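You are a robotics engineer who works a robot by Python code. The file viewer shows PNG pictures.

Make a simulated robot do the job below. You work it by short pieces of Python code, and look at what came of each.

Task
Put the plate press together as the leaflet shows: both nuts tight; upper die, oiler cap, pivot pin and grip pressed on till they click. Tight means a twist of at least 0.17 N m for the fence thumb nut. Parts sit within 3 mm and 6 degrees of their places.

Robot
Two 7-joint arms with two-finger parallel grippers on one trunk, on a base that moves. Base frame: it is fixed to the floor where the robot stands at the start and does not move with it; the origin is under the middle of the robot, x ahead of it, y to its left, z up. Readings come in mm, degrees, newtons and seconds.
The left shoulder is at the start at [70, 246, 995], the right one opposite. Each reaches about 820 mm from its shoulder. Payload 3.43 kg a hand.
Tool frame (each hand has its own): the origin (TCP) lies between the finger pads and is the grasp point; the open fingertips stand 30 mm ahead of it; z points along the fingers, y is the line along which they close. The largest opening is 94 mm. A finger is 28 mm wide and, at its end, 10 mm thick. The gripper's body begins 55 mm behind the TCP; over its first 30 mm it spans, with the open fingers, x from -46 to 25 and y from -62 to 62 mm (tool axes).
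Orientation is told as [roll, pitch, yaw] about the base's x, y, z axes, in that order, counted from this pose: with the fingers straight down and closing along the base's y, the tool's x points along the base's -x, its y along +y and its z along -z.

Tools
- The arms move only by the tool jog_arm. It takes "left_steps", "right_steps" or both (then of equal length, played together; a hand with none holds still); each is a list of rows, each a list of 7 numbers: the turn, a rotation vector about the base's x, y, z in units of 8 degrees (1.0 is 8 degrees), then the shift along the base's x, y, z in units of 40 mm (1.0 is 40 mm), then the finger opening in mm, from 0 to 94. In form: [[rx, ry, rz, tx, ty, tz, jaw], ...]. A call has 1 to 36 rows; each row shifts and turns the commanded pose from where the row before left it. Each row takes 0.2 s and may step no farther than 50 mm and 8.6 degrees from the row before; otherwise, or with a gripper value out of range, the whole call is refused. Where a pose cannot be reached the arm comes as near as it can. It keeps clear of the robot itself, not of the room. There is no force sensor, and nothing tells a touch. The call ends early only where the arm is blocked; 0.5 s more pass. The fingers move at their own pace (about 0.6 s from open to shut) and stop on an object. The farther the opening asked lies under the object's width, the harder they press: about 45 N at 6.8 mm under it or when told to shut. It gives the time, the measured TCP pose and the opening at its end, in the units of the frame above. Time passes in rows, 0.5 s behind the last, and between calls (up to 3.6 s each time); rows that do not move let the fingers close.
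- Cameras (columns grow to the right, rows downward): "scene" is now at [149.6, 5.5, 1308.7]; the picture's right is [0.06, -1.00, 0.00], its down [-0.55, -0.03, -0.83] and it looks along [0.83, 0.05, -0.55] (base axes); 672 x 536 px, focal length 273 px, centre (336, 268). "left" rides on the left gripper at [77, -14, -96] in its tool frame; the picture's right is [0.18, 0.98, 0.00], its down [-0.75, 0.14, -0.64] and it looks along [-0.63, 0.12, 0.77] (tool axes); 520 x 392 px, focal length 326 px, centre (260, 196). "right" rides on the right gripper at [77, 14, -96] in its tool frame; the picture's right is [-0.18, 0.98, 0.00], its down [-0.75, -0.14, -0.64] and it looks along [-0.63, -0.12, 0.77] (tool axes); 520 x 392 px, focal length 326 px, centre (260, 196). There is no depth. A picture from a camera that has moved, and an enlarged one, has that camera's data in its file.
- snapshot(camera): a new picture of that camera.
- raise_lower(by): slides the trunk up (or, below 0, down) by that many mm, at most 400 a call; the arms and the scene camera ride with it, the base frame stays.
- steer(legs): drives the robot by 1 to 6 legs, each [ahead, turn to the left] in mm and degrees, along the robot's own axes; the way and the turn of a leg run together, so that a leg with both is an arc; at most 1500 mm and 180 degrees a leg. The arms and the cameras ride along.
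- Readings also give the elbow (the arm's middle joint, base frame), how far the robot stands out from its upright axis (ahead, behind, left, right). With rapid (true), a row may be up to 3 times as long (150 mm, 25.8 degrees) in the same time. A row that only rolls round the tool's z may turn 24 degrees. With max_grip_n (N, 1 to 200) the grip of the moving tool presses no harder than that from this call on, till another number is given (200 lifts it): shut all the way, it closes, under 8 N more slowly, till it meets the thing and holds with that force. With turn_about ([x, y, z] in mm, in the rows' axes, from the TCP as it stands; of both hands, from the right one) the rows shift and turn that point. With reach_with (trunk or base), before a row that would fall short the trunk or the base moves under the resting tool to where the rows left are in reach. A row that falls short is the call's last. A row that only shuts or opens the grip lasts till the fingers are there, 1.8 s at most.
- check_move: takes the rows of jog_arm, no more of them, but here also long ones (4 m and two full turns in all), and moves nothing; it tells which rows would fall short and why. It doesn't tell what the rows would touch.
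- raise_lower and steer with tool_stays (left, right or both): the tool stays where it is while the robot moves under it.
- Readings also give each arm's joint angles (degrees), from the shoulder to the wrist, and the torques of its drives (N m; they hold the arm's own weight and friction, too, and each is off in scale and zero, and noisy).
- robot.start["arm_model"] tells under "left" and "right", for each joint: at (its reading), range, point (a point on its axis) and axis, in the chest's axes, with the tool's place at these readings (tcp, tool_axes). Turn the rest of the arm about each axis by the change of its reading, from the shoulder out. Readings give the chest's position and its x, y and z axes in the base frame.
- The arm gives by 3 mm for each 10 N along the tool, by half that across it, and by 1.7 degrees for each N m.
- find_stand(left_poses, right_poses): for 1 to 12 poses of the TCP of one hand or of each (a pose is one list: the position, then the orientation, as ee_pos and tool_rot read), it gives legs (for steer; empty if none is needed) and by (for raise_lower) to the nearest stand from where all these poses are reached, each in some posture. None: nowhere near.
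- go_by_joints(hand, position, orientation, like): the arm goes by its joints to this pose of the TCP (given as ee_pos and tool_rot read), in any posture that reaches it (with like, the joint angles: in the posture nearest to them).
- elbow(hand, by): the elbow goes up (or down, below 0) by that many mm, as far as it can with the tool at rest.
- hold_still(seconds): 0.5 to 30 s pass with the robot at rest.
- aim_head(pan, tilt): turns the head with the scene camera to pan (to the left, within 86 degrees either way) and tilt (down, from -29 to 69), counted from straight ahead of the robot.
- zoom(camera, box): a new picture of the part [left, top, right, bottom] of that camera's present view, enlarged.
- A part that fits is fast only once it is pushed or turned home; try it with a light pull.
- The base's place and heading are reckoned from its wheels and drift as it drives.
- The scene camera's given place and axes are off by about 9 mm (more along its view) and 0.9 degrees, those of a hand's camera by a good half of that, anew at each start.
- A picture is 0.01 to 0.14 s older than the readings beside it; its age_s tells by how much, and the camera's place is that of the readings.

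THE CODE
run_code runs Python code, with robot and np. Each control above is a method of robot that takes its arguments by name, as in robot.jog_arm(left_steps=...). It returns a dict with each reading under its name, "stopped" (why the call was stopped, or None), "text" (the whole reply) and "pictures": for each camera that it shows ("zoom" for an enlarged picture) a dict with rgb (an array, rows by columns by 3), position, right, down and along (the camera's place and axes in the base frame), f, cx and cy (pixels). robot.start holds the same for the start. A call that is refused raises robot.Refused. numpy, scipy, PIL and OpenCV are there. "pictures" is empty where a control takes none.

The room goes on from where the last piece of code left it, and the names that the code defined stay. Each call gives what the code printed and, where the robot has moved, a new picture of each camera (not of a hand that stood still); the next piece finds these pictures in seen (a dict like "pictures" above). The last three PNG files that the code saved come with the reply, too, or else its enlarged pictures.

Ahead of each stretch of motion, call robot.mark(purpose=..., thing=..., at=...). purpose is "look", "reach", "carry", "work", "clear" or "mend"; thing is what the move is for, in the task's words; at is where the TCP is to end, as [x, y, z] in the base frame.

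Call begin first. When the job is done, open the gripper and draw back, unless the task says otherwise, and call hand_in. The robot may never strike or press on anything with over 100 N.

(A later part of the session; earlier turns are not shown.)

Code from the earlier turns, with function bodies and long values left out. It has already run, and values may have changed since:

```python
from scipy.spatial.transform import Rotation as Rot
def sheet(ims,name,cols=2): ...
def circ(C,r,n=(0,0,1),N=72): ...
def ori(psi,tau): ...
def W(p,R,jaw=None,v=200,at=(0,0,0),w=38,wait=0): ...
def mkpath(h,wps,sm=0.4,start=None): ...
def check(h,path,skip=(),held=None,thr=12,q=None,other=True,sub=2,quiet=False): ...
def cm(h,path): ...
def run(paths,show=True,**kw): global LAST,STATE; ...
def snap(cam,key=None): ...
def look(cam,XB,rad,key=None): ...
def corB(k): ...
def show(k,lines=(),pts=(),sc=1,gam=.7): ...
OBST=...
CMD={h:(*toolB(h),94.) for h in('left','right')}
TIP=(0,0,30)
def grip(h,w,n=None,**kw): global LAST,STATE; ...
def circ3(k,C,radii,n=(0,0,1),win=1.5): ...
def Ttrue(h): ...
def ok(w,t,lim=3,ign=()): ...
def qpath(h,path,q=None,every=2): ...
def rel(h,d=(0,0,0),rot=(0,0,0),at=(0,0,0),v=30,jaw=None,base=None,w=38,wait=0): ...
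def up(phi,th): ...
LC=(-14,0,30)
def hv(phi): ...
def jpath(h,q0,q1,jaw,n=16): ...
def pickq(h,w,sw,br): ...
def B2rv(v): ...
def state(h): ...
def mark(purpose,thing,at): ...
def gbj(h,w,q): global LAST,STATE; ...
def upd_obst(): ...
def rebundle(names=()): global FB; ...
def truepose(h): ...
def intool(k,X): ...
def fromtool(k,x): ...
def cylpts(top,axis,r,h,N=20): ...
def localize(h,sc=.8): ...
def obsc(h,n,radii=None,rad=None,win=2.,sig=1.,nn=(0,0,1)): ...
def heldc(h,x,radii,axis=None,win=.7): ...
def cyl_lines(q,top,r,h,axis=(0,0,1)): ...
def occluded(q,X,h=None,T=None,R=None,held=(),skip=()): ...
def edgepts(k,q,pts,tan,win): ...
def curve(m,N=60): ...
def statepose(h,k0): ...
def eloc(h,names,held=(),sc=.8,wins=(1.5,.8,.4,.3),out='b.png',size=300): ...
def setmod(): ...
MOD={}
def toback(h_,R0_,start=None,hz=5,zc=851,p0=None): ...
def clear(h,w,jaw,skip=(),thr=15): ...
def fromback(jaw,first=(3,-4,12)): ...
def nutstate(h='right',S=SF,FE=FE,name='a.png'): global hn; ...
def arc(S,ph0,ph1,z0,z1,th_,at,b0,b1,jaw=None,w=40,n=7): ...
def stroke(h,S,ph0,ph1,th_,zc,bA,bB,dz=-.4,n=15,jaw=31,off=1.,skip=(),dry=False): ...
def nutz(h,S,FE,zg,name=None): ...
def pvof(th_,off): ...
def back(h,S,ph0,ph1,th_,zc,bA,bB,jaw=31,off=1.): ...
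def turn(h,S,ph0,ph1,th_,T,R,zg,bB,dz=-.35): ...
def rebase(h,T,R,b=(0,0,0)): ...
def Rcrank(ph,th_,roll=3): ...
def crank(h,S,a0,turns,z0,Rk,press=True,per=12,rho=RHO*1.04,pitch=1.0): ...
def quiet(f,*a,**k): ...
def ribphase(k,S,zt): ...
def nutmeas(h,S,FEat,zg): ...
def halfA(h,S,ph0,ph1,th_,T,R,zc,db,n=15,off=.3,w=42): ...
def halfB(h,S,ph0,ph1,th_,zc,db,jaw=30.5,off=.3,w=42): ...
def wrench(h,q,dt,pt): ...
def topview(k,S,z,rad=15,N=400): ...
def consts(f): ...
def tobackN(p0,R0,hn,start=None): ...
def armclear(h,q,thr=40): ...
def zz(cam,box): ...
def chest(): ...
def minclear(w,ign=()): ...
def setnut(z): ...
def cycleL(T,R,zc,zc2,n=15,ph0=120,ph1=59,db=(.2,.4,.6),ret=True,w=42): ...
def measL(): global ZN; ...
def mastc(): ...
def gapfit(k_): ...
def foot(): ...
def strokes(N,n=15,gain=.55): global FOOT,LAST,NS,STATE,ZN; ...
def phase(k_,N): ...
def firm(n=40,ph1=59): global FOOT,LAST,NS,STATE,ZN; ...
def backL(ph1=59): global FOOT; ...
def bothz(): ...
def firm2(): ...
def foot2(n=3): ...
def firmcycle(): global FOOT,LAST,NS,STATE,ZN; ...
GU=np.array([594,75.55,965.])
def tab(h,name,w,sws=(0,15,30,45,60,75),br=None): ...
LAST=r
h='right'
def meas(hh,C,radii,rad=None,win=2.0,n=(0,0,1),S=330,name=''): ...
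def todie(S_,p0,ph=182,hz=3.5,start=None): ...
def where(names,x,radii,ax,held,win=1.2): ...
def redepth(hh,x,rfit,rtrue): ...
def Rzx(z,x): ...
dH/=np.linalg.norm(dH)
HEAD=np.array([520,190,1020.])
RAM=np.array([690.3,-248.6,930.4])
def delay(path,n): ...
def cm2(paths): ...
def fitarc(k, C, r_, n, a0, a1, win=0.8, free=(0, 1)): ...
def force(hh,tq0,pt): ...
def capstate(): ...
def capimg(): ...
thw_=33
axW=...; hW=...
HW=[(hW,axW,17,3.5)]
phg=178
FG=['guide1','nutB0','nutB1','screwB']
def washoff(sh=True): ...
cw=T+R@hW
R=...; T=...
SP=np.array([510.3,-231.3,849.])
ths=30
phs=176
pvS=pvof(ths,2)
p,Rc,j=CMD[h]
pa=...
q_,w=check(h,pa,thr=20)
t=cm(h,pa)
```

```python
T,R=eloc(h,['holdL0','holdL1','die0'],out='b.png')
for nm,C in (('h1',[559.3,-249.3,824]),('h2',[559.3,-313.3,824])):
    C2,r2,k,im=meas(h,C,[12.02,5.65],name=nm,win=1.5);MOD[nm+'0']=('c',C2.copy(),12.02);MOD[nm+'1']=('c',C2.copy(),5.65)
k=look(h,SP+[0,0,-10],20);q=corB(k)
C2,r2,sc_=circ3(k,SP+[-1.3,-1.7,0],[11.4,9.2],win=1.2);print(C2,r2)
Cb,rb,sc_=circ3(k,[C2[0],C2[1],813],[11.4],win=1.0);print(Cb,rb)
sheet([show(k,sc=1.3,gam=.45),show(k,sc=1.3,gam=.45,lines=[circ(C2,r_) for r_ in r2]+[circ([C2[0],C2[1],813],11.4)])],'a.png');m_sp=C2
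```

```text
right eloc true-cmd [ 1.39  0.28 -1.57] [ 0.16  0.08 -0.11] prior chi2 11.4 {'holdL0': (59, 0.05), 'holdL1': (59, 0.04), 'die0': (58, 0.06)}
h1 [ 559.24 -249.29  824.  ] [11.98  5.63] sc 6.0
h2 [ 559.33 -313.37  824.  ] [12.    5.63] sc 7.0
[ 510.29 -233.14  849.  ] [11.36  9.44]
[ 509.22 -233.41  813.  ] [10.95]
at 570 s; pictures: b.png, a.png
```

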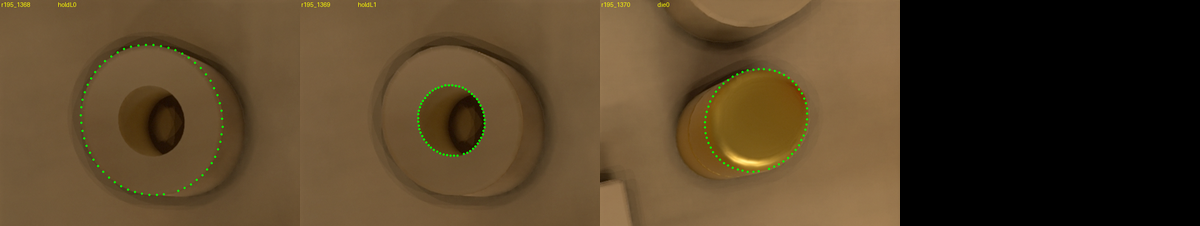

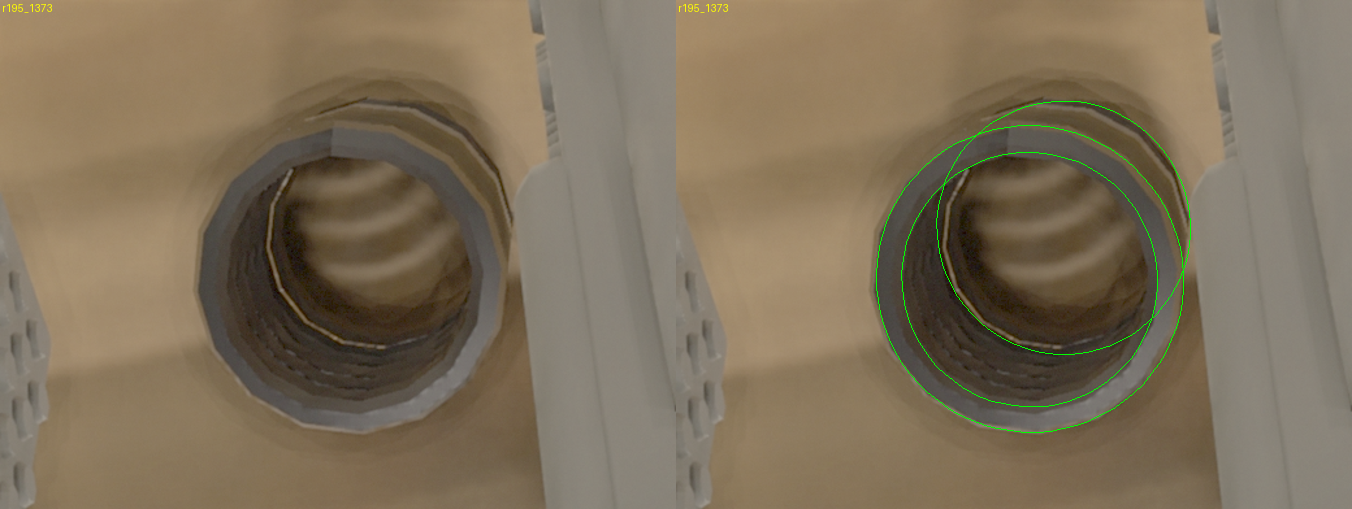

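```python
rebase(h,T,R);SPm=np.array([510.3,-233.0,849])
run({h:mkpath(h,[W(SPm+[0,0,2],up(phs,ths),34,at=pvS,v=30),W(SPm+[0,0,-18],up(phs,ths),32,at=pvS,v=50)],sm=.2)},show=False);grip(h,0,12)
axS=CMD[h][1].T@[0,0,1.];T,R=eloc(h,['holdL0','holdL1','h10','h11','h20','h21','die0'],out=None)
hS,im=heldc(h,R.T@(SPm-T),[11.45,9.4],axis=axS,win=1.2);k=look(h,fromtool(snap(h),hS-10*axS),20)
sheet([show(k,sc=1.3,gam=.45,lines=cyl_lines(corB(k),fromtool(k,hS),11.45,36)),show(look('scene',SP+[0,0,-15],35),sc=1)],'a.png')
```

```text
t 572.9 None
right cmd [ 505.4 -232.7  864. ] [356. -30.  -0.] err cam [-1.7 -0.7  0.4] ee [ 0.4 -1.6 -0.8] [ 0.2  0.2 -0.3] grip 23.2 q [142, 74, -13, 127, 6, 40, 87] elbow [ 266. -386. 1288.]
right eloc true-cmd [-0.92 -0.52 -0.09] [ 0.14  0.11 -0.13] prior chi2 8.6 {'holdL0': (58, 0.07), 'holdL1': (59, 0.04), 'h10': (56, 0.06), 'h11': (59, 0.01), 'h20': (43, 0.05), 'h21': (59, 0.01), 'die0': (59, 0.06)}
held [-2.35  0.05 15.82] moved [0.08 0.61 0.04] r [11.52  9.34] sc 2.6
at 573 s; pictures: scene, right, a.png
```

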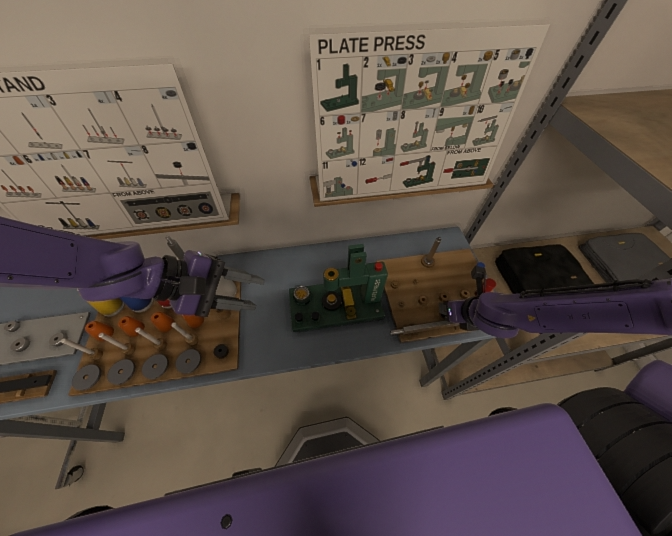

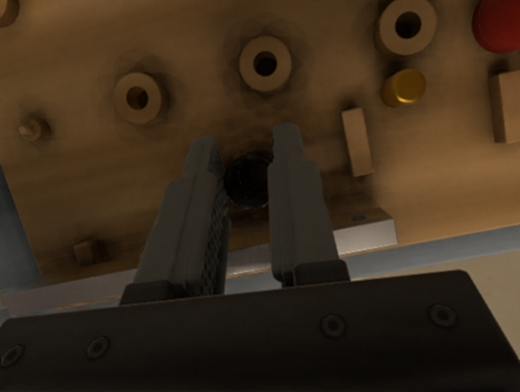

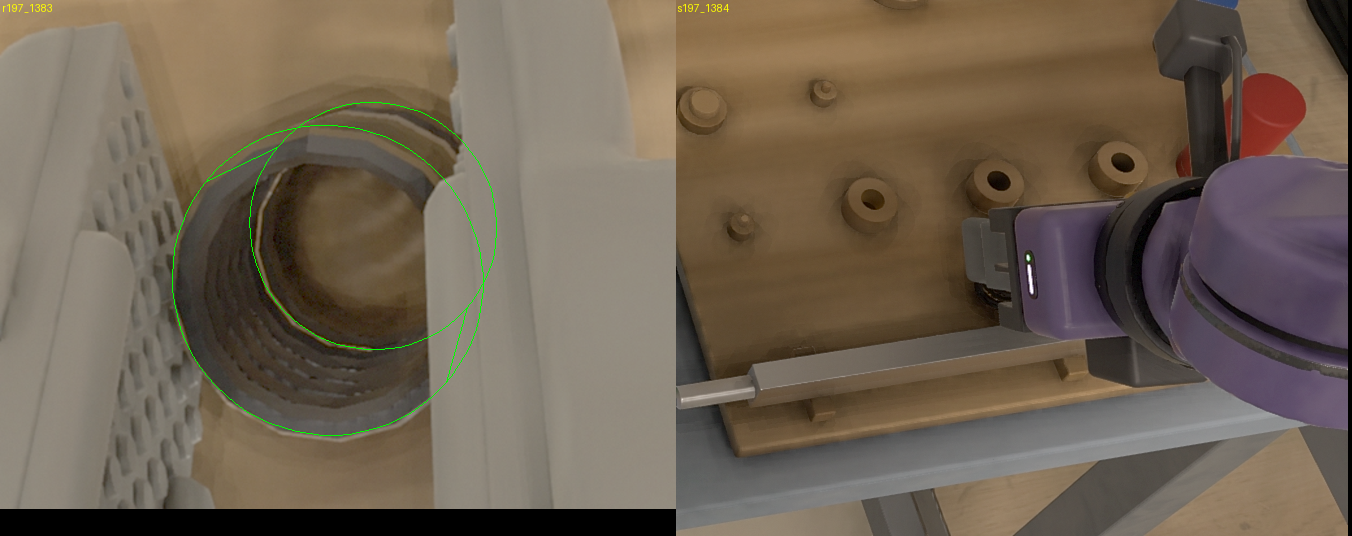

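```python
hS=hS-.55*(CMD[h][1].T@hv(phs+180));LS=36.9;heldS=cylpts(hS,axS,11.7,LS);HS=[(hS,axS,11.7,LS)];OBST.pop('spring',None)
p0=CMD[h][0]+CMD[h][1]@hS
pb=mkpath(h,[W(p0+[0,0,18],CMD[h][1],at=hS,v=70),W([522,-190,930],up(176,ths),at=hS,v=200),W([538,-90,1008],up(176,ths),at=hS,v=220),W([536,10,1018],up(176,ths),at=hS,v=220),W([548,76,1018],up(177,ths),at=hS,v=190),W([582,79,1015],up(phg,ths),at=hS,v=110),W(GU+[0,0,3.5+LS+4],up(phg,ths),at=hS,v=40)])
q3,w=check(h,pb,held=heldS,thr=22,skip=('tray','bench'));t=cm(h,pb)
if ok(w,t,lim=6,ign=('bwP',)):
    mark('carry','spring',W(GU+[0,0,3.5+LS],up(phg,ths),at=hS)['p']);run({h:pb},show=False)
    FG2=['bwP0','guide1','nutB0','nutB1','screwB'];T,R=eloc(h,FG2,held=HS,out='b.png');print('spring foot',T+R@(hS-LS*axS))
    k=look(h,GU+[0,0,22],26);sheet([show(k,sc=1.5,gam=.5,lines=cyl_lines(corB(k),T+R@hS,11.5,LS)+[circ(T+R@(hS-LS*axS),9.3)]),show(look('left',GU+[0,0,12],30),sc=1.2)],'a.png')
```

```text
right 16 rows; ik err 0.2 q [126.  20.  46. 121.  54.  63.  92.] elbow [ 431. -177. 1397.] | close: [((4.0, 16), ('held', 'bwP')), ((7.5, 16), ('held', 'guide')), ((7.9, 12), ('tip', 'cheeks')), ((8.4, 16), ('held', 'beam')), ((13.6, 16), ('fing', 'cheeks')), ((15.0, 1), ('fing', 'lever')), ((15.2, 1), ('tip', 'blk1')), ((15.5, 1), ('tip', 'lever')), ((16.0, 1), ('held', 'lever')), ((21.2, 1), ('held', 'blk1'))]
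every row is in reach
right eloc true-cmd [-0.53 -0.72  0.54] [-0.08  0.03 -0.03] prior chi2 4.8 {'bwP0': (16, 0.02), 'guide1': (14, 0.05), 'nutB0': (59, 0.06), 'nutB1': (59, 0.06), 'screwB': (59, 0.04)}
spring foot [593.45  74.75 973.03]
at 576 s; pictures: scene, right, b.png, a.png
```

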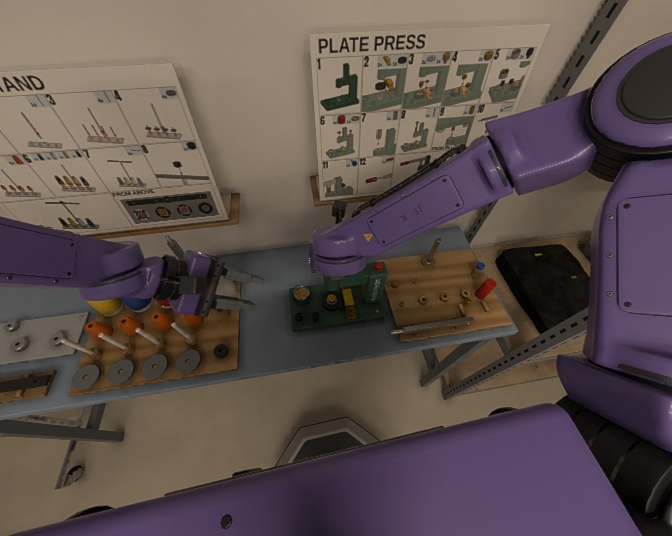

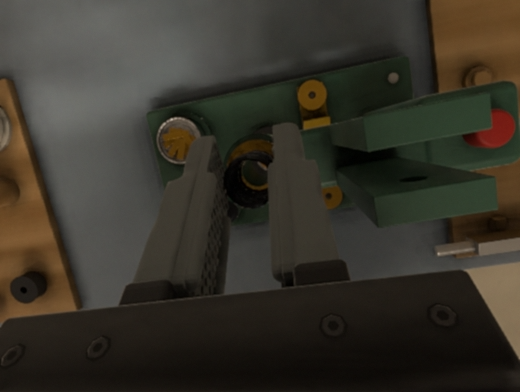

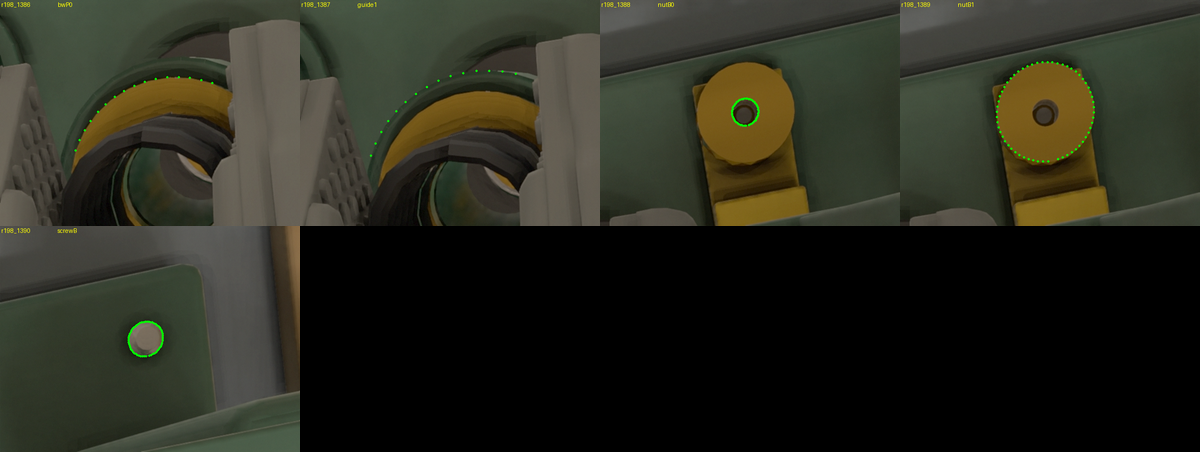

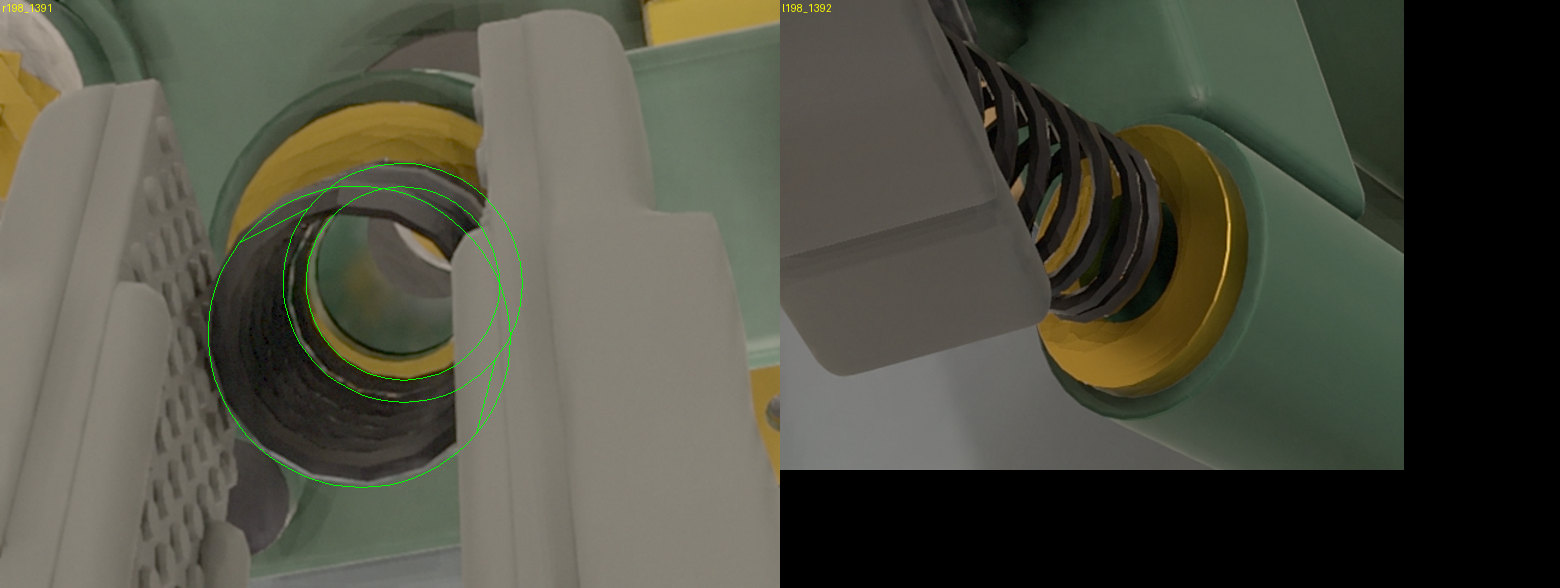

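```python
hS=hS+.2*(CMD[h][1].T@hv(phg+180));xf=hS-LS*axS;TG=np.array([593.95,75.65,968.5]);e=TG-(T+R@xf);tq0=np.array(LAST['right_joint torques'])
run({h:mkpath(h,[rel(h,(e[0]*.9,e[1]*.9,-1.8),v=8),rel(h,(e[0]*.9,e[1]*.9,-3.2),v=8)],sm=.2)},show=False)
T,R=eloc(h,FG2,held=HS,out=None);e=TG-(T+R@xf);print('foot',T+R@xf,e)
if np.hypot(*e[:2])<.9:
    run({h:mkpath(h,[rel(h,(e[0]*.7,e[1]*.7,e[2]-.3),v=6)],sm=.1)},show=False)
    T,R=eloc(h,FG2,held=HS,out=None);print('foot',T+R@xf,force(h,tq0,GU))
k=look(h,GU+[0,0,22],26);sheet([show(k,sc=1.5,gam=.5,lines=cyl_lines(corB(k),T+R@hS,11.5,LS)+[circ(T+R@(hS-LS*axS),9.3)]),show(look('left',GU+[0,0,12],30),sc=1.2)],'a.png')
```

```text
right eloc true-cmd [-1.05 -0.3   0.22] [-0.03 -0.01 -0.01] prior chi2 4.5 {'bwP0': (15, 0.03), 'guide1': (15, 0.04), 'nutB0': (59, 0.05), 'nutB1': (59, 0.06), 'screwB': (59, 0.06)}
foot [593.43  76.03 969.53] [ 0.52 -0.38 -1.03]
right eloc true-cmd [-1.13  0.29  0.72] [-0.02 -0.03 -0.01] prior chi2 5.3 {'bwP0': (14, 0.02), 'guide1': (13, 0.06), 'nutB0': (59, 0.06), 'nutB1': (59, 0.05), 'screwB': (59, 0.04)}
foot [593.73  76.35 968.69] [ 0.5 -0.3 -1.7]
at 578 s; pictures: scene, right, a.png
```

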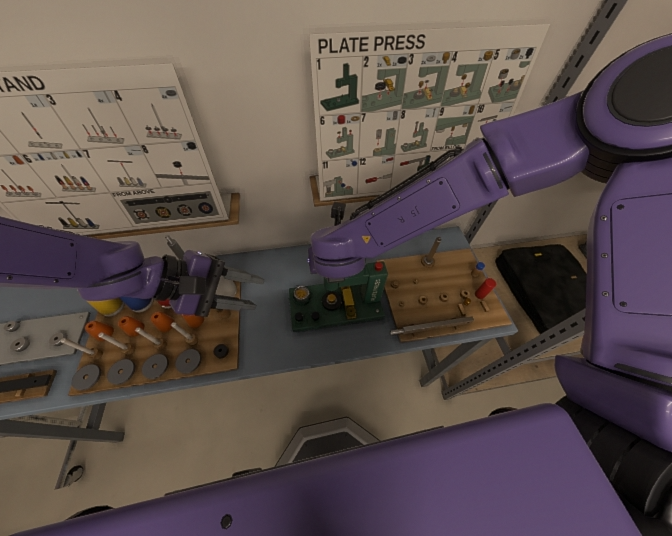

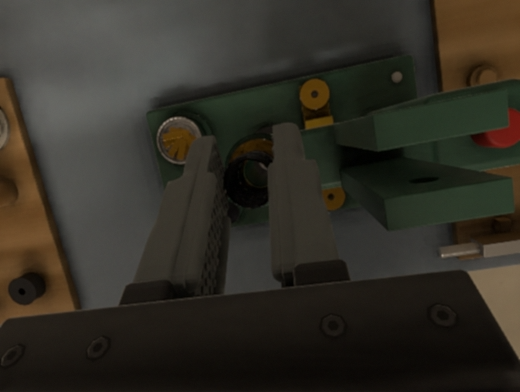

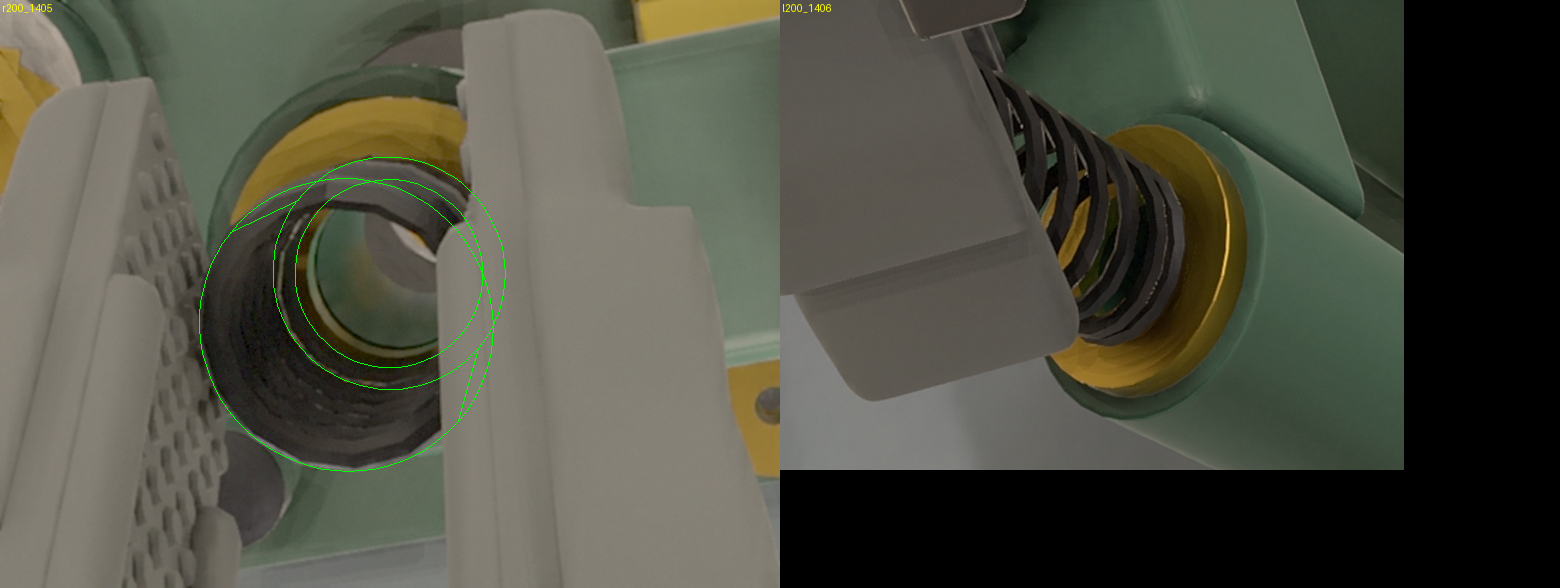

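```python
mark('clear','spring',CMD[h][0]+[-20,0,25]);grip(h,31)
T,R=eloc(h,FG2,held=HS,out=None);C2,r2,k,im=meas(h,[593.7,76.3,1005.4],[11.5,9.35],name='spring top',win=.9,S=470,rad=20);SPT=C2.copy()
sheet([im,show(look('left',GU+[0,0,12],30),sc=1.2)],'a.png')
OBST['springP']=('c',SPT[0],SPT[1],11.7,968.5,1005.4)
thR=70;phR=186;RRp=ori(phR,thR);xR=np.array([0,0,15.])
gR=W(np.r_[RAM[:2],904],RRp,at=xR);print(clear(h,gR,34,skip=('ram',),thr=30));tab(h,'pick',gR,br=1)
p,Rc,j=CMD[h]
def rollz(R,a): return R@Rot.from_rotvec([0,0,np.radians(a)]).as_matrix()
for sg in (1,-1):
    pa=mkpath(h,[W(p+[-2,0,24],Rc,31,v=60),W([545,74,1022],up(177,30),32,at=TIP,v=140),W([522,0,1015],rollz(up(178,32),sg*15),34,at=TIP,v=200),W([545,-130,975],rollz(up(184,45),sg*70),36,at=TIP,v=200),W([610,-225,930],rollz(up(186,62),sg*140),36,at=TIP,v=200),W(np.r_[RAM[:2],904]-42*RRp[:,2],RRp,36,at=xR,v=150)])
    q_,w=check(h,pa,thr=22);t=cm(h,pa)
```

```text
t 579.0 None
right cmd [ 589.3   76.3 1019.8] [358. -30.  -0.] err cam [-1.1  1.   0.4] ee [-0.2  0.   0.1] [-0.   0.1  0.1] grip 31.2 q [127, 19, 44, 121, 55, 60, 93] elbow [ 432. -169. 1399.]
right eloc true-cmd [-0.76  0.17 -0.15] [0.01 0.05 0.  ] prior chi2 3.0 {'bwP0': (18, 0.02), 'guide1': (23, 0.04), 'nutB0': (59, 0.06), 'nutB1': (59, 0.07), 'screwB': (59, 0.06)}
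spring top [ 594.14   76.32 1005.4 ] [11.55  9.45] sc 3.8
[(23.9, ('cam', 'bd1H')), (28.0, ('cam', 'blk1'))]
pick 0:109 28 -9 100 -56 76 -18 | 15:110 40 -1 100 -60 68 -24 | 30:109 53 7 100 -62 59 -31 | 45:103 64 21 100 -63 50 -38 | 60:82 75 50 100 -62 40 -46
right 30 rows; ik err 27.6 q [155. 144.  11. 109.  36.  20. 171.] elbow [ 126. -284. 1029.] | close: [((3.6, 1), ('tip', 'springP')), ((5.0, 1), ('fing', 'springP')), ((9.2, 4), ('fing', 'cheeks')), ((9.9, 5), ('tip', 'cheeks')), ((19.3, 30), ('tip', 'ram')), ((19.8, 1), ('tip', 'bwP'))]
right hand would fall short: row 8, 9, 10, 11, 12, 13, 14, 15, 25, 26, 27, 28, 29 (row 8: joint 4 at its end (1 is at the shoulder); short by 22.0 mm and 6.0 degrees; another posture of the arm reaches the last pose; with reach_with the robot looks for a place from which the rows are in reach)
right 32 rows; ik err 32.2 q [ 93. -12. -40. 109. -41. 105.   8.] elbow [ 476.  -51. 1239.] | close: [((3.6, 1), ('tip', 'springP')), ((5.0, 1), ('fing', 'springP')), ((9.3, 4), ('fing', 'cheeks')), ((11.0, 5), ('tip', 'cheeks')), ((19.3, 32), ('tip', 'ram')), ((19.8, 1), ('tip', 'bwP'))]
right hand would fall short: row 8, 9, 10, 11, 12, 13, 14, 15, 16 (row 8: joint 4 at its end (1 is at the shoulder); short by 12.0 mm and 3.0 degrees; another posture of the arm reaches the last pose; with reach_with the robot looks for a place from which the rows are in reach)
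at 579 s; pictures: scene, right, a.png
```

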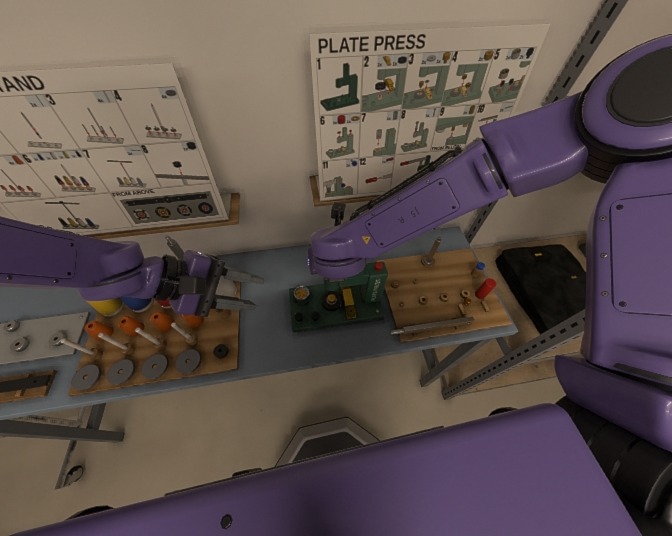

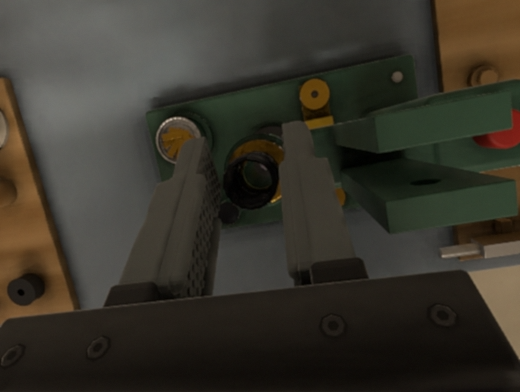

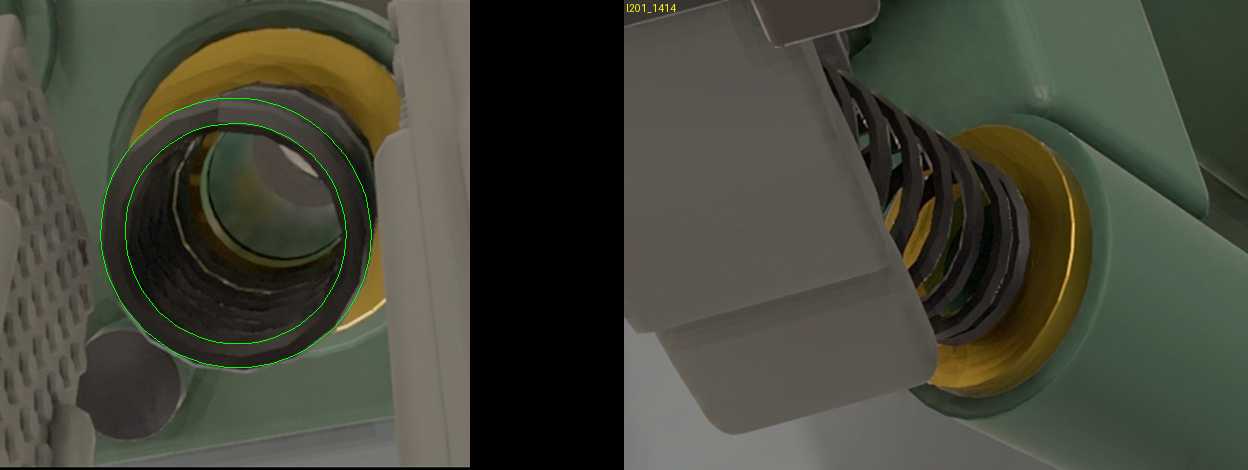

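```python
pa=mkpath(h,[W(p+[-2,0,24],Rc,31,v=60),W([548,75,1022],up(177,24),32,at=TIP,v=140,w=42),W([526,20,1005],rollz(up(180,10),-15),34,at=TIP,v=200,w=42),W([535,-100,965],rollz(up(184,12),-65),36,at=TIP,v=200,w=42),W([575,-200,935],rollz(up(186,32),-115),36,at=TIP,v=200,w=42),W([625,-250,922],rollz(up(186,56),-160),36,at=TIP,v=200,w=42),W(np.r_[RAM[:2],904]-40*RRp[:,2],RRp,36,at=xR,v=150,w=42)])
q_,w=check(h,pa,thr=22);t=cm(h,pa);qpath(h,pa,every=4)
if ok(w,t,lim=6,ign=('springP',)):
    mark('reach','ram',gR['p']);run({h:pa},show=False);state(h)
    k=snap(h);sheet([show(k,sc=2,lines=cyl_lines(corB(k),[690.3,-248.6,922],7.8,96)+cyl_lines(corB(k),RAM,4,8))],'a.png',cols=1)
```

```text
right 31 rows; ik err 0.3 q [158. 105. -15. 109. -54.  25. -68.] elbow [ 195. -382. 1161.] | close: [((3.6, 1), ('tip', 'springP')), ((5.0, 1), ('fing', 'springP')), ((9.5, 4), ('fing', 'cheeks')), ((11.7, 5), ('tip', 'cheeks')), ((18.0, 31), ('tip', 'ram')), ((19.8, 1), ('tip', 'bwP')), ((21.4, 13), ('tip', 'column'))]
every row is in reach
4 [ 563.   76. 1046.] [358. -27.  -0.] [131.  21.  47. 125.  62.  63.  90.] [ 415. -181. 1418.] 0
8 [ 522.   17. 1034.] [ 16. -11.   3.] [134.  34.  41. 130.  79.  61.  51.] [ 390. -243. 1409.] 0
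12 [ 526.  -57. 1009.] [49. -8.  8.] [140.  43.  26. 133.  74.  55.  12.] [ 358. -289. 1401.] 0
16 [ 536. -125.  986.] [81. -2. 17.] [148.  48.   9. 134.  63.  45. -18.] [ 328. -313. 1399.] 0
20 [ 555. -187.  965.] [116.  12.  27.] [153.  53.  -9. 132.  34.  31. -28.] [ 301. -334. 1390.] 0
24 [ 579. -226.  950.] [151.  40.  27.] [155.  66. -17. 128.  -5.  34. -39.] [ 273. -370. 1338.] 0
28 [ 612. -253.  934.] [179.  60.  12.] [155.  84. -19. 117. -41.  32. -52.] [ 234. -393. 1255.] 0
right cmd [ 638.9 -254.   922.8] [186.  70.  -0.] err cam [-1.6  0.9 -1.8] ee [-1.2 -0.2 -1.7] [0.3 0.3 0. ] grip 35.4 q [157, 108, -12, 109, -51, 23, -72] elbow [ 187. -378. 1152.]
at 586 s; pictures: scene, right, a.png
```

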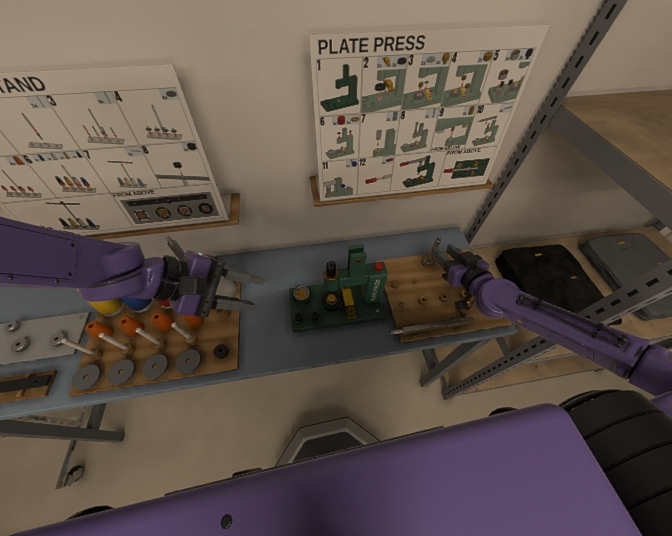

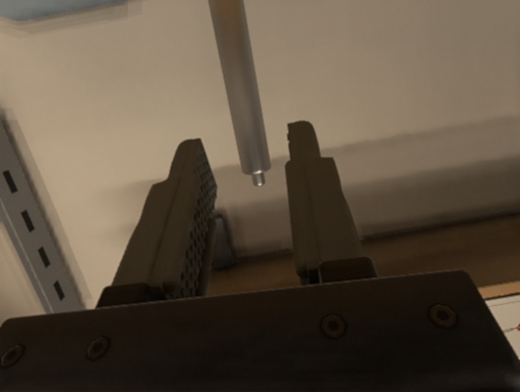

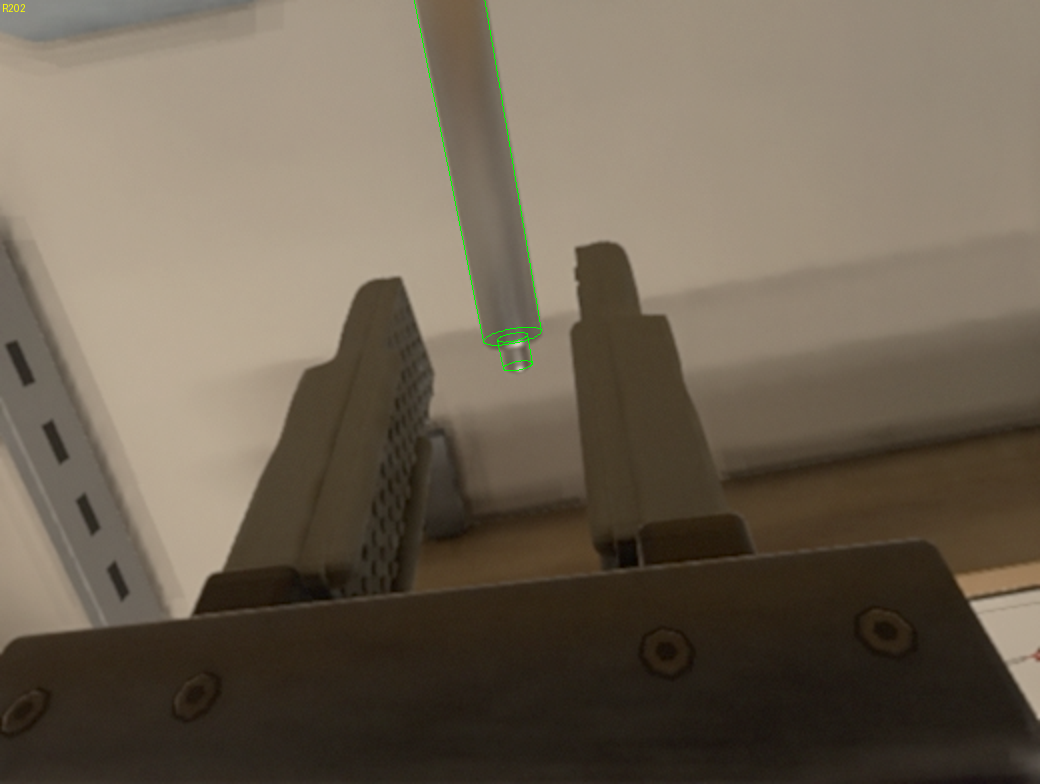

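```python
T,R=Ttrue(h);rebase(h,CMD[h][0]+.7*(T-CMD[h][0]),R)
pd=mkpath(h,[W(np.r_[RAM[:2],904],RRp,28,at=xR,v=60)]);q_,w=check(h,pd,skip=('ram',),thr=25)
run({h:pd},show=False);grip(h,0,40)
k=look(h,RAM+[0,0,-8],16);q=corB(k)
sheet([show(k,sc=1.3,lines=cyl_lines(q,[690.3,-248.6,922],7.8,40)+cyl_lines(q,RAM,4,8.4)),show(look('scene',[690,-248,870],75),sc=1)],'a.png')
```

```text
right 6 rows; ik err 0.2 q [170. 118. -17. 101. -35.  16. -93.] elbow [ 201. -356. 1102.] | close: [((23.9, 6), ('cam', 'bd1H'))]
t 588.4 None
right cmd [ 676.3 -250.1  909.1] [186.  70.   0.] err cam [ 0.9 -0.1  1.5] ee [ 0.1 -0.4  1.3] [ 0.2 -0.   0.1] grip 15.0 q [170, 119, -16, 100, -31, 15, -97] elbow [ 198. -354. 1097.]
at 588 s; pictures: scene, right, a.png
```

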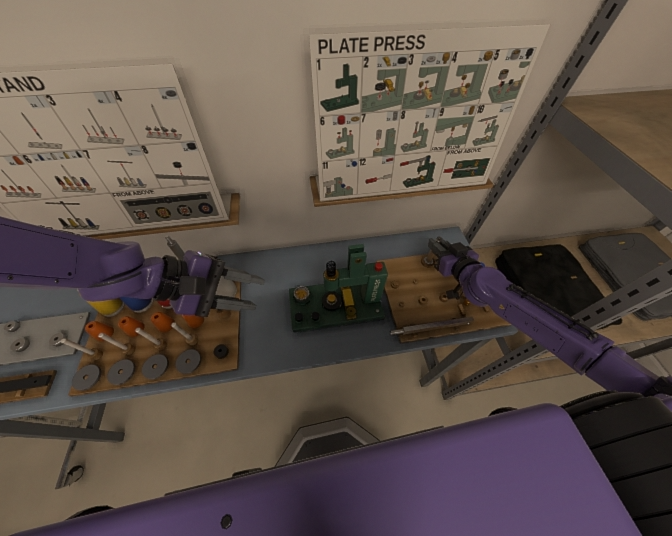

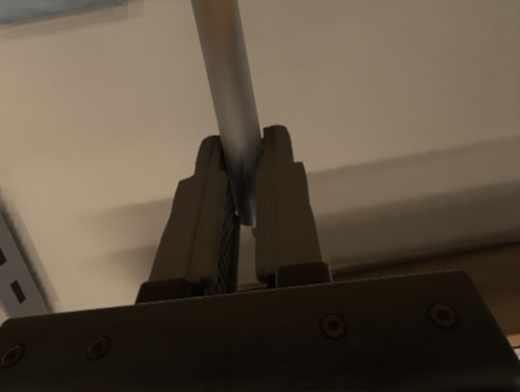

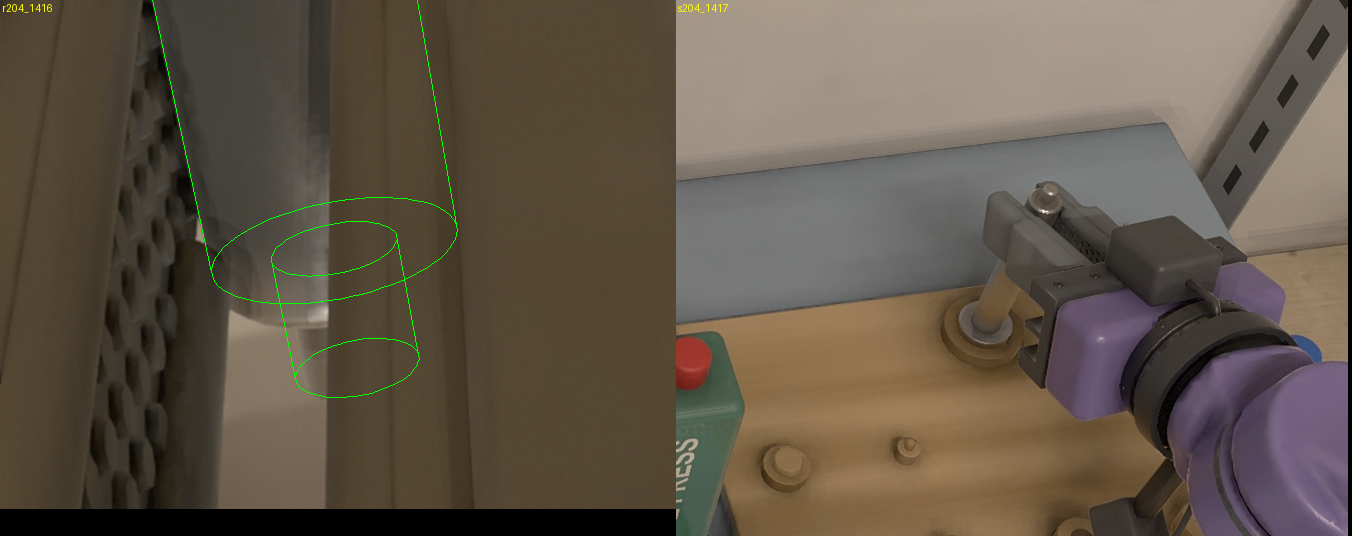

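```python
T,R=Ttrue(h);aR=R.T@[0,0,-1.];hHd=R.T@(np.array([690.3,-248.6,812.1])-T);hHd[1]=0;aR[1]=0;aR/=np.linalg.norm(aR);print(hHd,aR)
def rampts(hd,a):  # head top centre, a = direction toward the head
    return np.vstack([cylpts(hd,a,13,13),cylpts(hd-13*a,a,8,99),cylpts(hd-112*a,a,3.5,7)])
heldRam=rampts(hHd,aR);OBST.pop('ram',None);xg=hHd-92*aR
def Rhand(d,zz_):
    u=np.array(zz_,float);u-=(u@d)*d;u/=np.linalg.norm(u);s_,c_=aR[0],aR[2];return Rzx(c_*d+s_*u,s_*d-c_*u)
from scipy.spatial.transform import Slerp
def slerp(R0,R1,s): return Slerp([0,1],Rot.from_matrix([R0,R1]))([s]).as_matrix()[0]
p,Rc,j=CMD[h];g0=p+Rc@xg
for zz_ in [(.8,.55,-.22),(.7,.62,-.35)]:
    Rh=Rhand(dH,zz_);wH=W(HEAD,Rh,at=hHd,v=120,w=40);gH=wH['p']+Rh@xg;print(Rh[:,2].round(2),gH,np.degrees(Rot.from_matrix(Rh@Rc.T).magnitude()));tab(h,'hand',wH,br=1)
    pb=mkpath(h,[W(g0+[0,0,24],Rc,at=xg,v=50),W([615,-235,952],slerp(Rc,Rh,.1),at=xg,v=170,w=40),W([520,-130,958],slerp(Rc,Rh,.38),at=xg,v=200,w=40),W([487,0,958],slerp(Rc,Rh,.68),at=xg,v=200,w=40),W(gH+[-14,-30,0],slerp(Rc,Rh,.93),at=xg,v=160,w=40),wH])
    q3,w=check(h,pb,held=heldRam,thr=30,skip=('tray','bench','ramring'));t=cm(h,pb);qpath(h,pb,every=4)
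```

```text
[88.09  0.   46.09] [0.94 0.   0.34]
[ 0.75  0.66 -0.08] [529.18 123.91 956.66] 134.7567173591716
hand 15:104 -9 11 124 -68 122 81 | 30:101 3 17 124 -72 112 75 | 45:96 16 23 124 -75 101 71 | 60:89 29 31 124 -77 89 68 | 75:78 40 43 124 -78 77 65
right 23 rows; ik err 0.2 q [164. 146. -36. 124. -43.   9.  14.] elbow [ 147. -255. 1004.] | close: [((25.2, 1), ('cam', 'bd1H')), ((29.1, 1), ('cam', 'blk1'))]
every row is in reach
4 [ 658. -247.  939.] [186.  69.   3.] [160. 112.  -9. 109. -28.  19. -93.] [ 188. -372. 1133.] 0
8 [ 562. -194.  962.] [181.  64.  28.] [119. 114.  24. 130. -16.  18. -80.] [ 120. -378. 1174.] 0
12 [ 502. -110.  965.] [165.  58.  55.] [117. 121.  19. 140.  -6.  15. -70.] [  86. -362. 1160.] 0
16 [480. -14. 963.] [106. -46.  70.] [134. 130.  -6. 141.  -0.  14. -61.] [  83. -329. 1097.] 0
20 [502.  71. 958.] [ 54. -80.  52.] [152. 144. -24. 131.  10.  10. -52.] [ 105. -268. 1023.] 0
[ 0.64  0.74 -0.19] [529.18 123.91 956.66] 135.92369558393517
hand 0:111 -16 6 125 -65 113 99 | 15:109 -3 11 125 -69 104 94 | 30:105 10 16 125 -71 93 89 | 45:100 23 23 125 -72 81 84 | 60:93 36 32 125 -73 69 80 | 75:81 47 45 125 -72 57 75
right 23 rows; ik err 0.3 q [166. 143. -33. 126.  25.  15. -47.] elbow [ 163. -268. 1010.] | close: [((25.2, 1), ('cam', 'bd1H')), ((29.1, 1), ('cam', 'blk1'))]
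every row is in reach
4 [ 658. -247.  939.] [186.  69.   3.] [160. 112.  -9. 109. -28.  19. -93.] [ 190. -373. 1135.] 0
8 [ 563. -194.  963.] [179.  61.  27.] [115. 111.  28. 131. -12.  21. -83.] [ 131. -384. 1188.] 0
12 [ 503. -110.  966.] [160.  49.  52.] [112. 114.  25. 142.   1.  20. -72.] [ 111. -378. 1184.] 0
16 [481. -14. 964.] [108. -39.  62.] [137. 119.  -5. 143.   6.  21. -58.] [ 124. -360. 1125.] 0
20 [503.  70. 960.] [ 65. -73.  46.] [160. 134. -27. 133.  20.  18. -51.] [ 149. -307. 1043.] 0
at 588 s; pictures: scene
```

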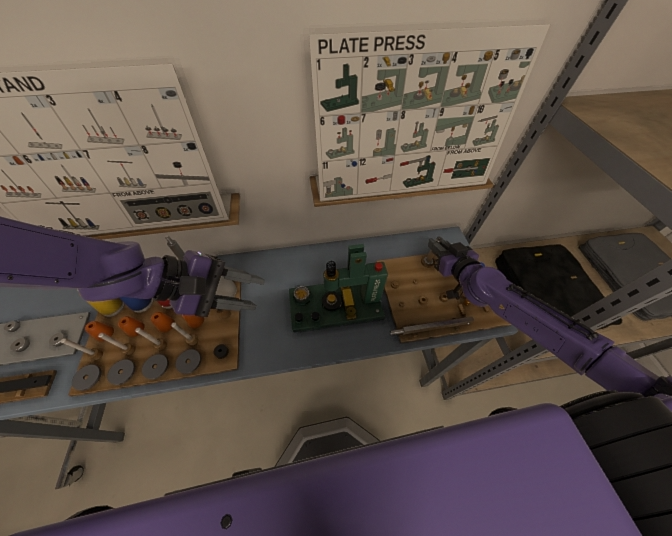

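```python
res=[]
for zz_ in [(.8,.55,-.22),(.7,.62,-.35)]:
  Rh=Rhand(dH,zz_);wH=W(HEAD,Rh,at=hHd)
  for st,fr in [((680,-247,935),0),((620,-235,950),.05),((560,-200,955),.2),((520,-130,958),.35)]:
    p1=mkpath(h,[W(g0+[0,0,24],Rc,at=xg,v=50),W(st,slerp(Rc,Rh,fr),at=xg,v=170,w=40)]);qa,w=quiet(check,h,p1,held=heldRam,thr=30,skip=('tray','bench','ramring'))
    for sw in (45,60):
        qh=pickq(h,wH,sw,1);pj,qs=jpath(h,qa,qh,15,n=16);q_,w_=quiet(check,h,pj,qs=qs,held=heldRam,thr=40)
        print(zz_,st,sw,qa.round(),sorted((v[0],k) for k,v in w_.items())[:2],[(x[0]+x[1]@xg).round().tolist() for x in pj[4:16:4]])
```

```text
(0.8, 0.55, -0.22) (680, -247, 935) 45 [164. 113. -12. 108. -29.  20. -96.] [(-15.6, ('tip', 'guide')), (-14.9, ('fing', 'beam'))] [[675.0, -311.0, 979.0], [695.0, -234.0, 1013.0], [663.0, -60.0, 991.0]]
(0.8, 0.55, -0.22) (680, -247, 935) 60 [164. 113. -12. 108. -29.  20. -96.] [(-16.4, ('tip', 'guide')), (-16.2, ('fing', 'column'))] [[670.0, -304.0, 969.0], [685.0, -230.0, 994.0], [653.0, -61.0, 974.0]]
(0.8, 0.55, -0.22) (620, -235, 950) 45 [134. 112.  13. 120. -30.  21. -89.] [(-16.8, ('tip', 'guide')), (-15.9, ('fing', 'beam'))] [[641.0, -223.0, 961.0], [656.0, -142.0, 972.0], [625.0, -11.0, 967.0]]
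(0.8, 0.55, -0.22) (620, -235, 950) 60 [134. 112.  13. 120. -30.  21. -89.] [(-21.8, ('fing', 'column')), (-16.0, ('fing', 'beam'))] [[636.0, -225.0, 958.0], [648.0, -146.0, 964.0], [619.0, -16.0, 958.0]]
(0.8, 0.55, -0.22) (560, -200, 955) 45 [114. 117.  29. 131. -18.  16. -82.] [(-22.6, ('fing', 'column')), (-22.4, ('held', 'column'))] [[587.0, -169.0, 934.0], [609.0, -101.0, 936.0], [596.0, 6.0, 946.0]]
(0.8, 0.55, -0.22) (560, -200, 955) 60 [114. 117.  29. 131. -18.  16. -82.] [(-22.8, ('held', 'column')), (-22.6, ('fing', 'column'))] [[583.0, -176.0, 936.0], [604.0, -109.0, 935.0], [593.0, 0.0, 942.0]]
(0.8, 0.55, -0.22) (520, -130, 958) 45 [114. 121.  23. 140. -12.  17. -76.] [(-22.9, ('tip', 'column')), (-19.2, ('held', 'column'))] [[538.0, -133.0, 918.0], [571.0, -96.0, 917.0], [580.0, -1.0, 935.0]]
(0.8, 0.55, -0.22) (520, -130, 958) 60 [114. 121.  23. 140. -12.  17. -76.] [(-22.5, ('tip', 'column')), (-16.1, ('fing', 'column'))] [[537.0, -137.0, 921.0], [567.0, -100.0, 918.0], [576.0, -4.0, 932.0]]
(0.7, 0.62, -0.35) (680, -247, 935) 45 [164. 113. -12. 108. -29.  20. -96.] [(-16.7, ('tip', 'guide')), (-16.5, ('fing', 'cheeks'))] [[675.0, -294.0, 977.0], [689.0, -218.0, 1006.0], [657.0, -55.0, 987.0]]
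(0.7, 0.62, -0.35) (680, -247, 935) 60 [164. 113. -12. 108. -29.  20. -96.] [(-17.3, ('fing', 'column')), (-15.8, ('tip', 'beam'))] [[670.0, -287.0, 968.0], [679.0, -213.0, 988.0], [646.0, -55.0, 970.0]]
(0.7, 0.62, -0.35) (620, -235, 950) 45 [133. 111.  14. 121. -30.  22. -89.] [(-15.9, ('tip', 'beam')), (-15.6, ('fing', 'column'))] [[640.0, -209.0, 963.0], [649.0, -127.0, 971.0], [618.0, -5.0, 966.0]]
(0.7, 0.62, -0.35) (620, -235, 950) 60 [133. 111.  14. 121. -30.  22. -89.] [(-21.6, ('fing', 'column')), (-17.5, ('held', 'guide'))] [[634.0, -211.0, 960.0], [641.0, -131.0, 964.0], [612.0, -9.0, 958.0]]
(0.7, 0.62, -0.35) (560, -200, 955) 45 [110. 114.  32. 132. -14.  19. -84.] [(-23.0, ('fing', 'column')), (-22.8, ('held', 'column'))] [[585.0, -152.0, 940.0], [601.0, -79.0, 940.0], [588.0, 19.0, 947.0]]
(0.7, 0.62, -0.35) (560, -200, 955) 60 [110. 114.  32. 132. -14.  19. -84.] [(-22.9, ('held', 'column')), (-22.8, ('tip', 'column'))] [[582.0, -159.0, 942.0], [597.0, -88.0, 939.0], [585.0, 12.0, 945.0]]
(0.7, 0.62, -0.35) (520, -130, 958) 45 [110. 116.  29. 141.  -5.  22. -79.] [(-22.4, ('tip', 'column')), (-16.0, ('tip', 'beam'))] [[539.0, -112.0, 928.0], [565.0, -68.0, 925.0], [572.0, 16.0, 939.0]]
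(0.7, 0.62, -0.35) (520, -130, 958) 60 [110. 116.  29. 141.  -5.  22. -79.] [(-22.4, ('tip', 'column')), (-15.6, ('tip', 'beam'))] [[539.0, -118.0, 932.0], [563.0, -73.0, 928.0], [569.0, 13.0, 938.0]]
at 588 s; pictures: none, as the robot has not moved
```

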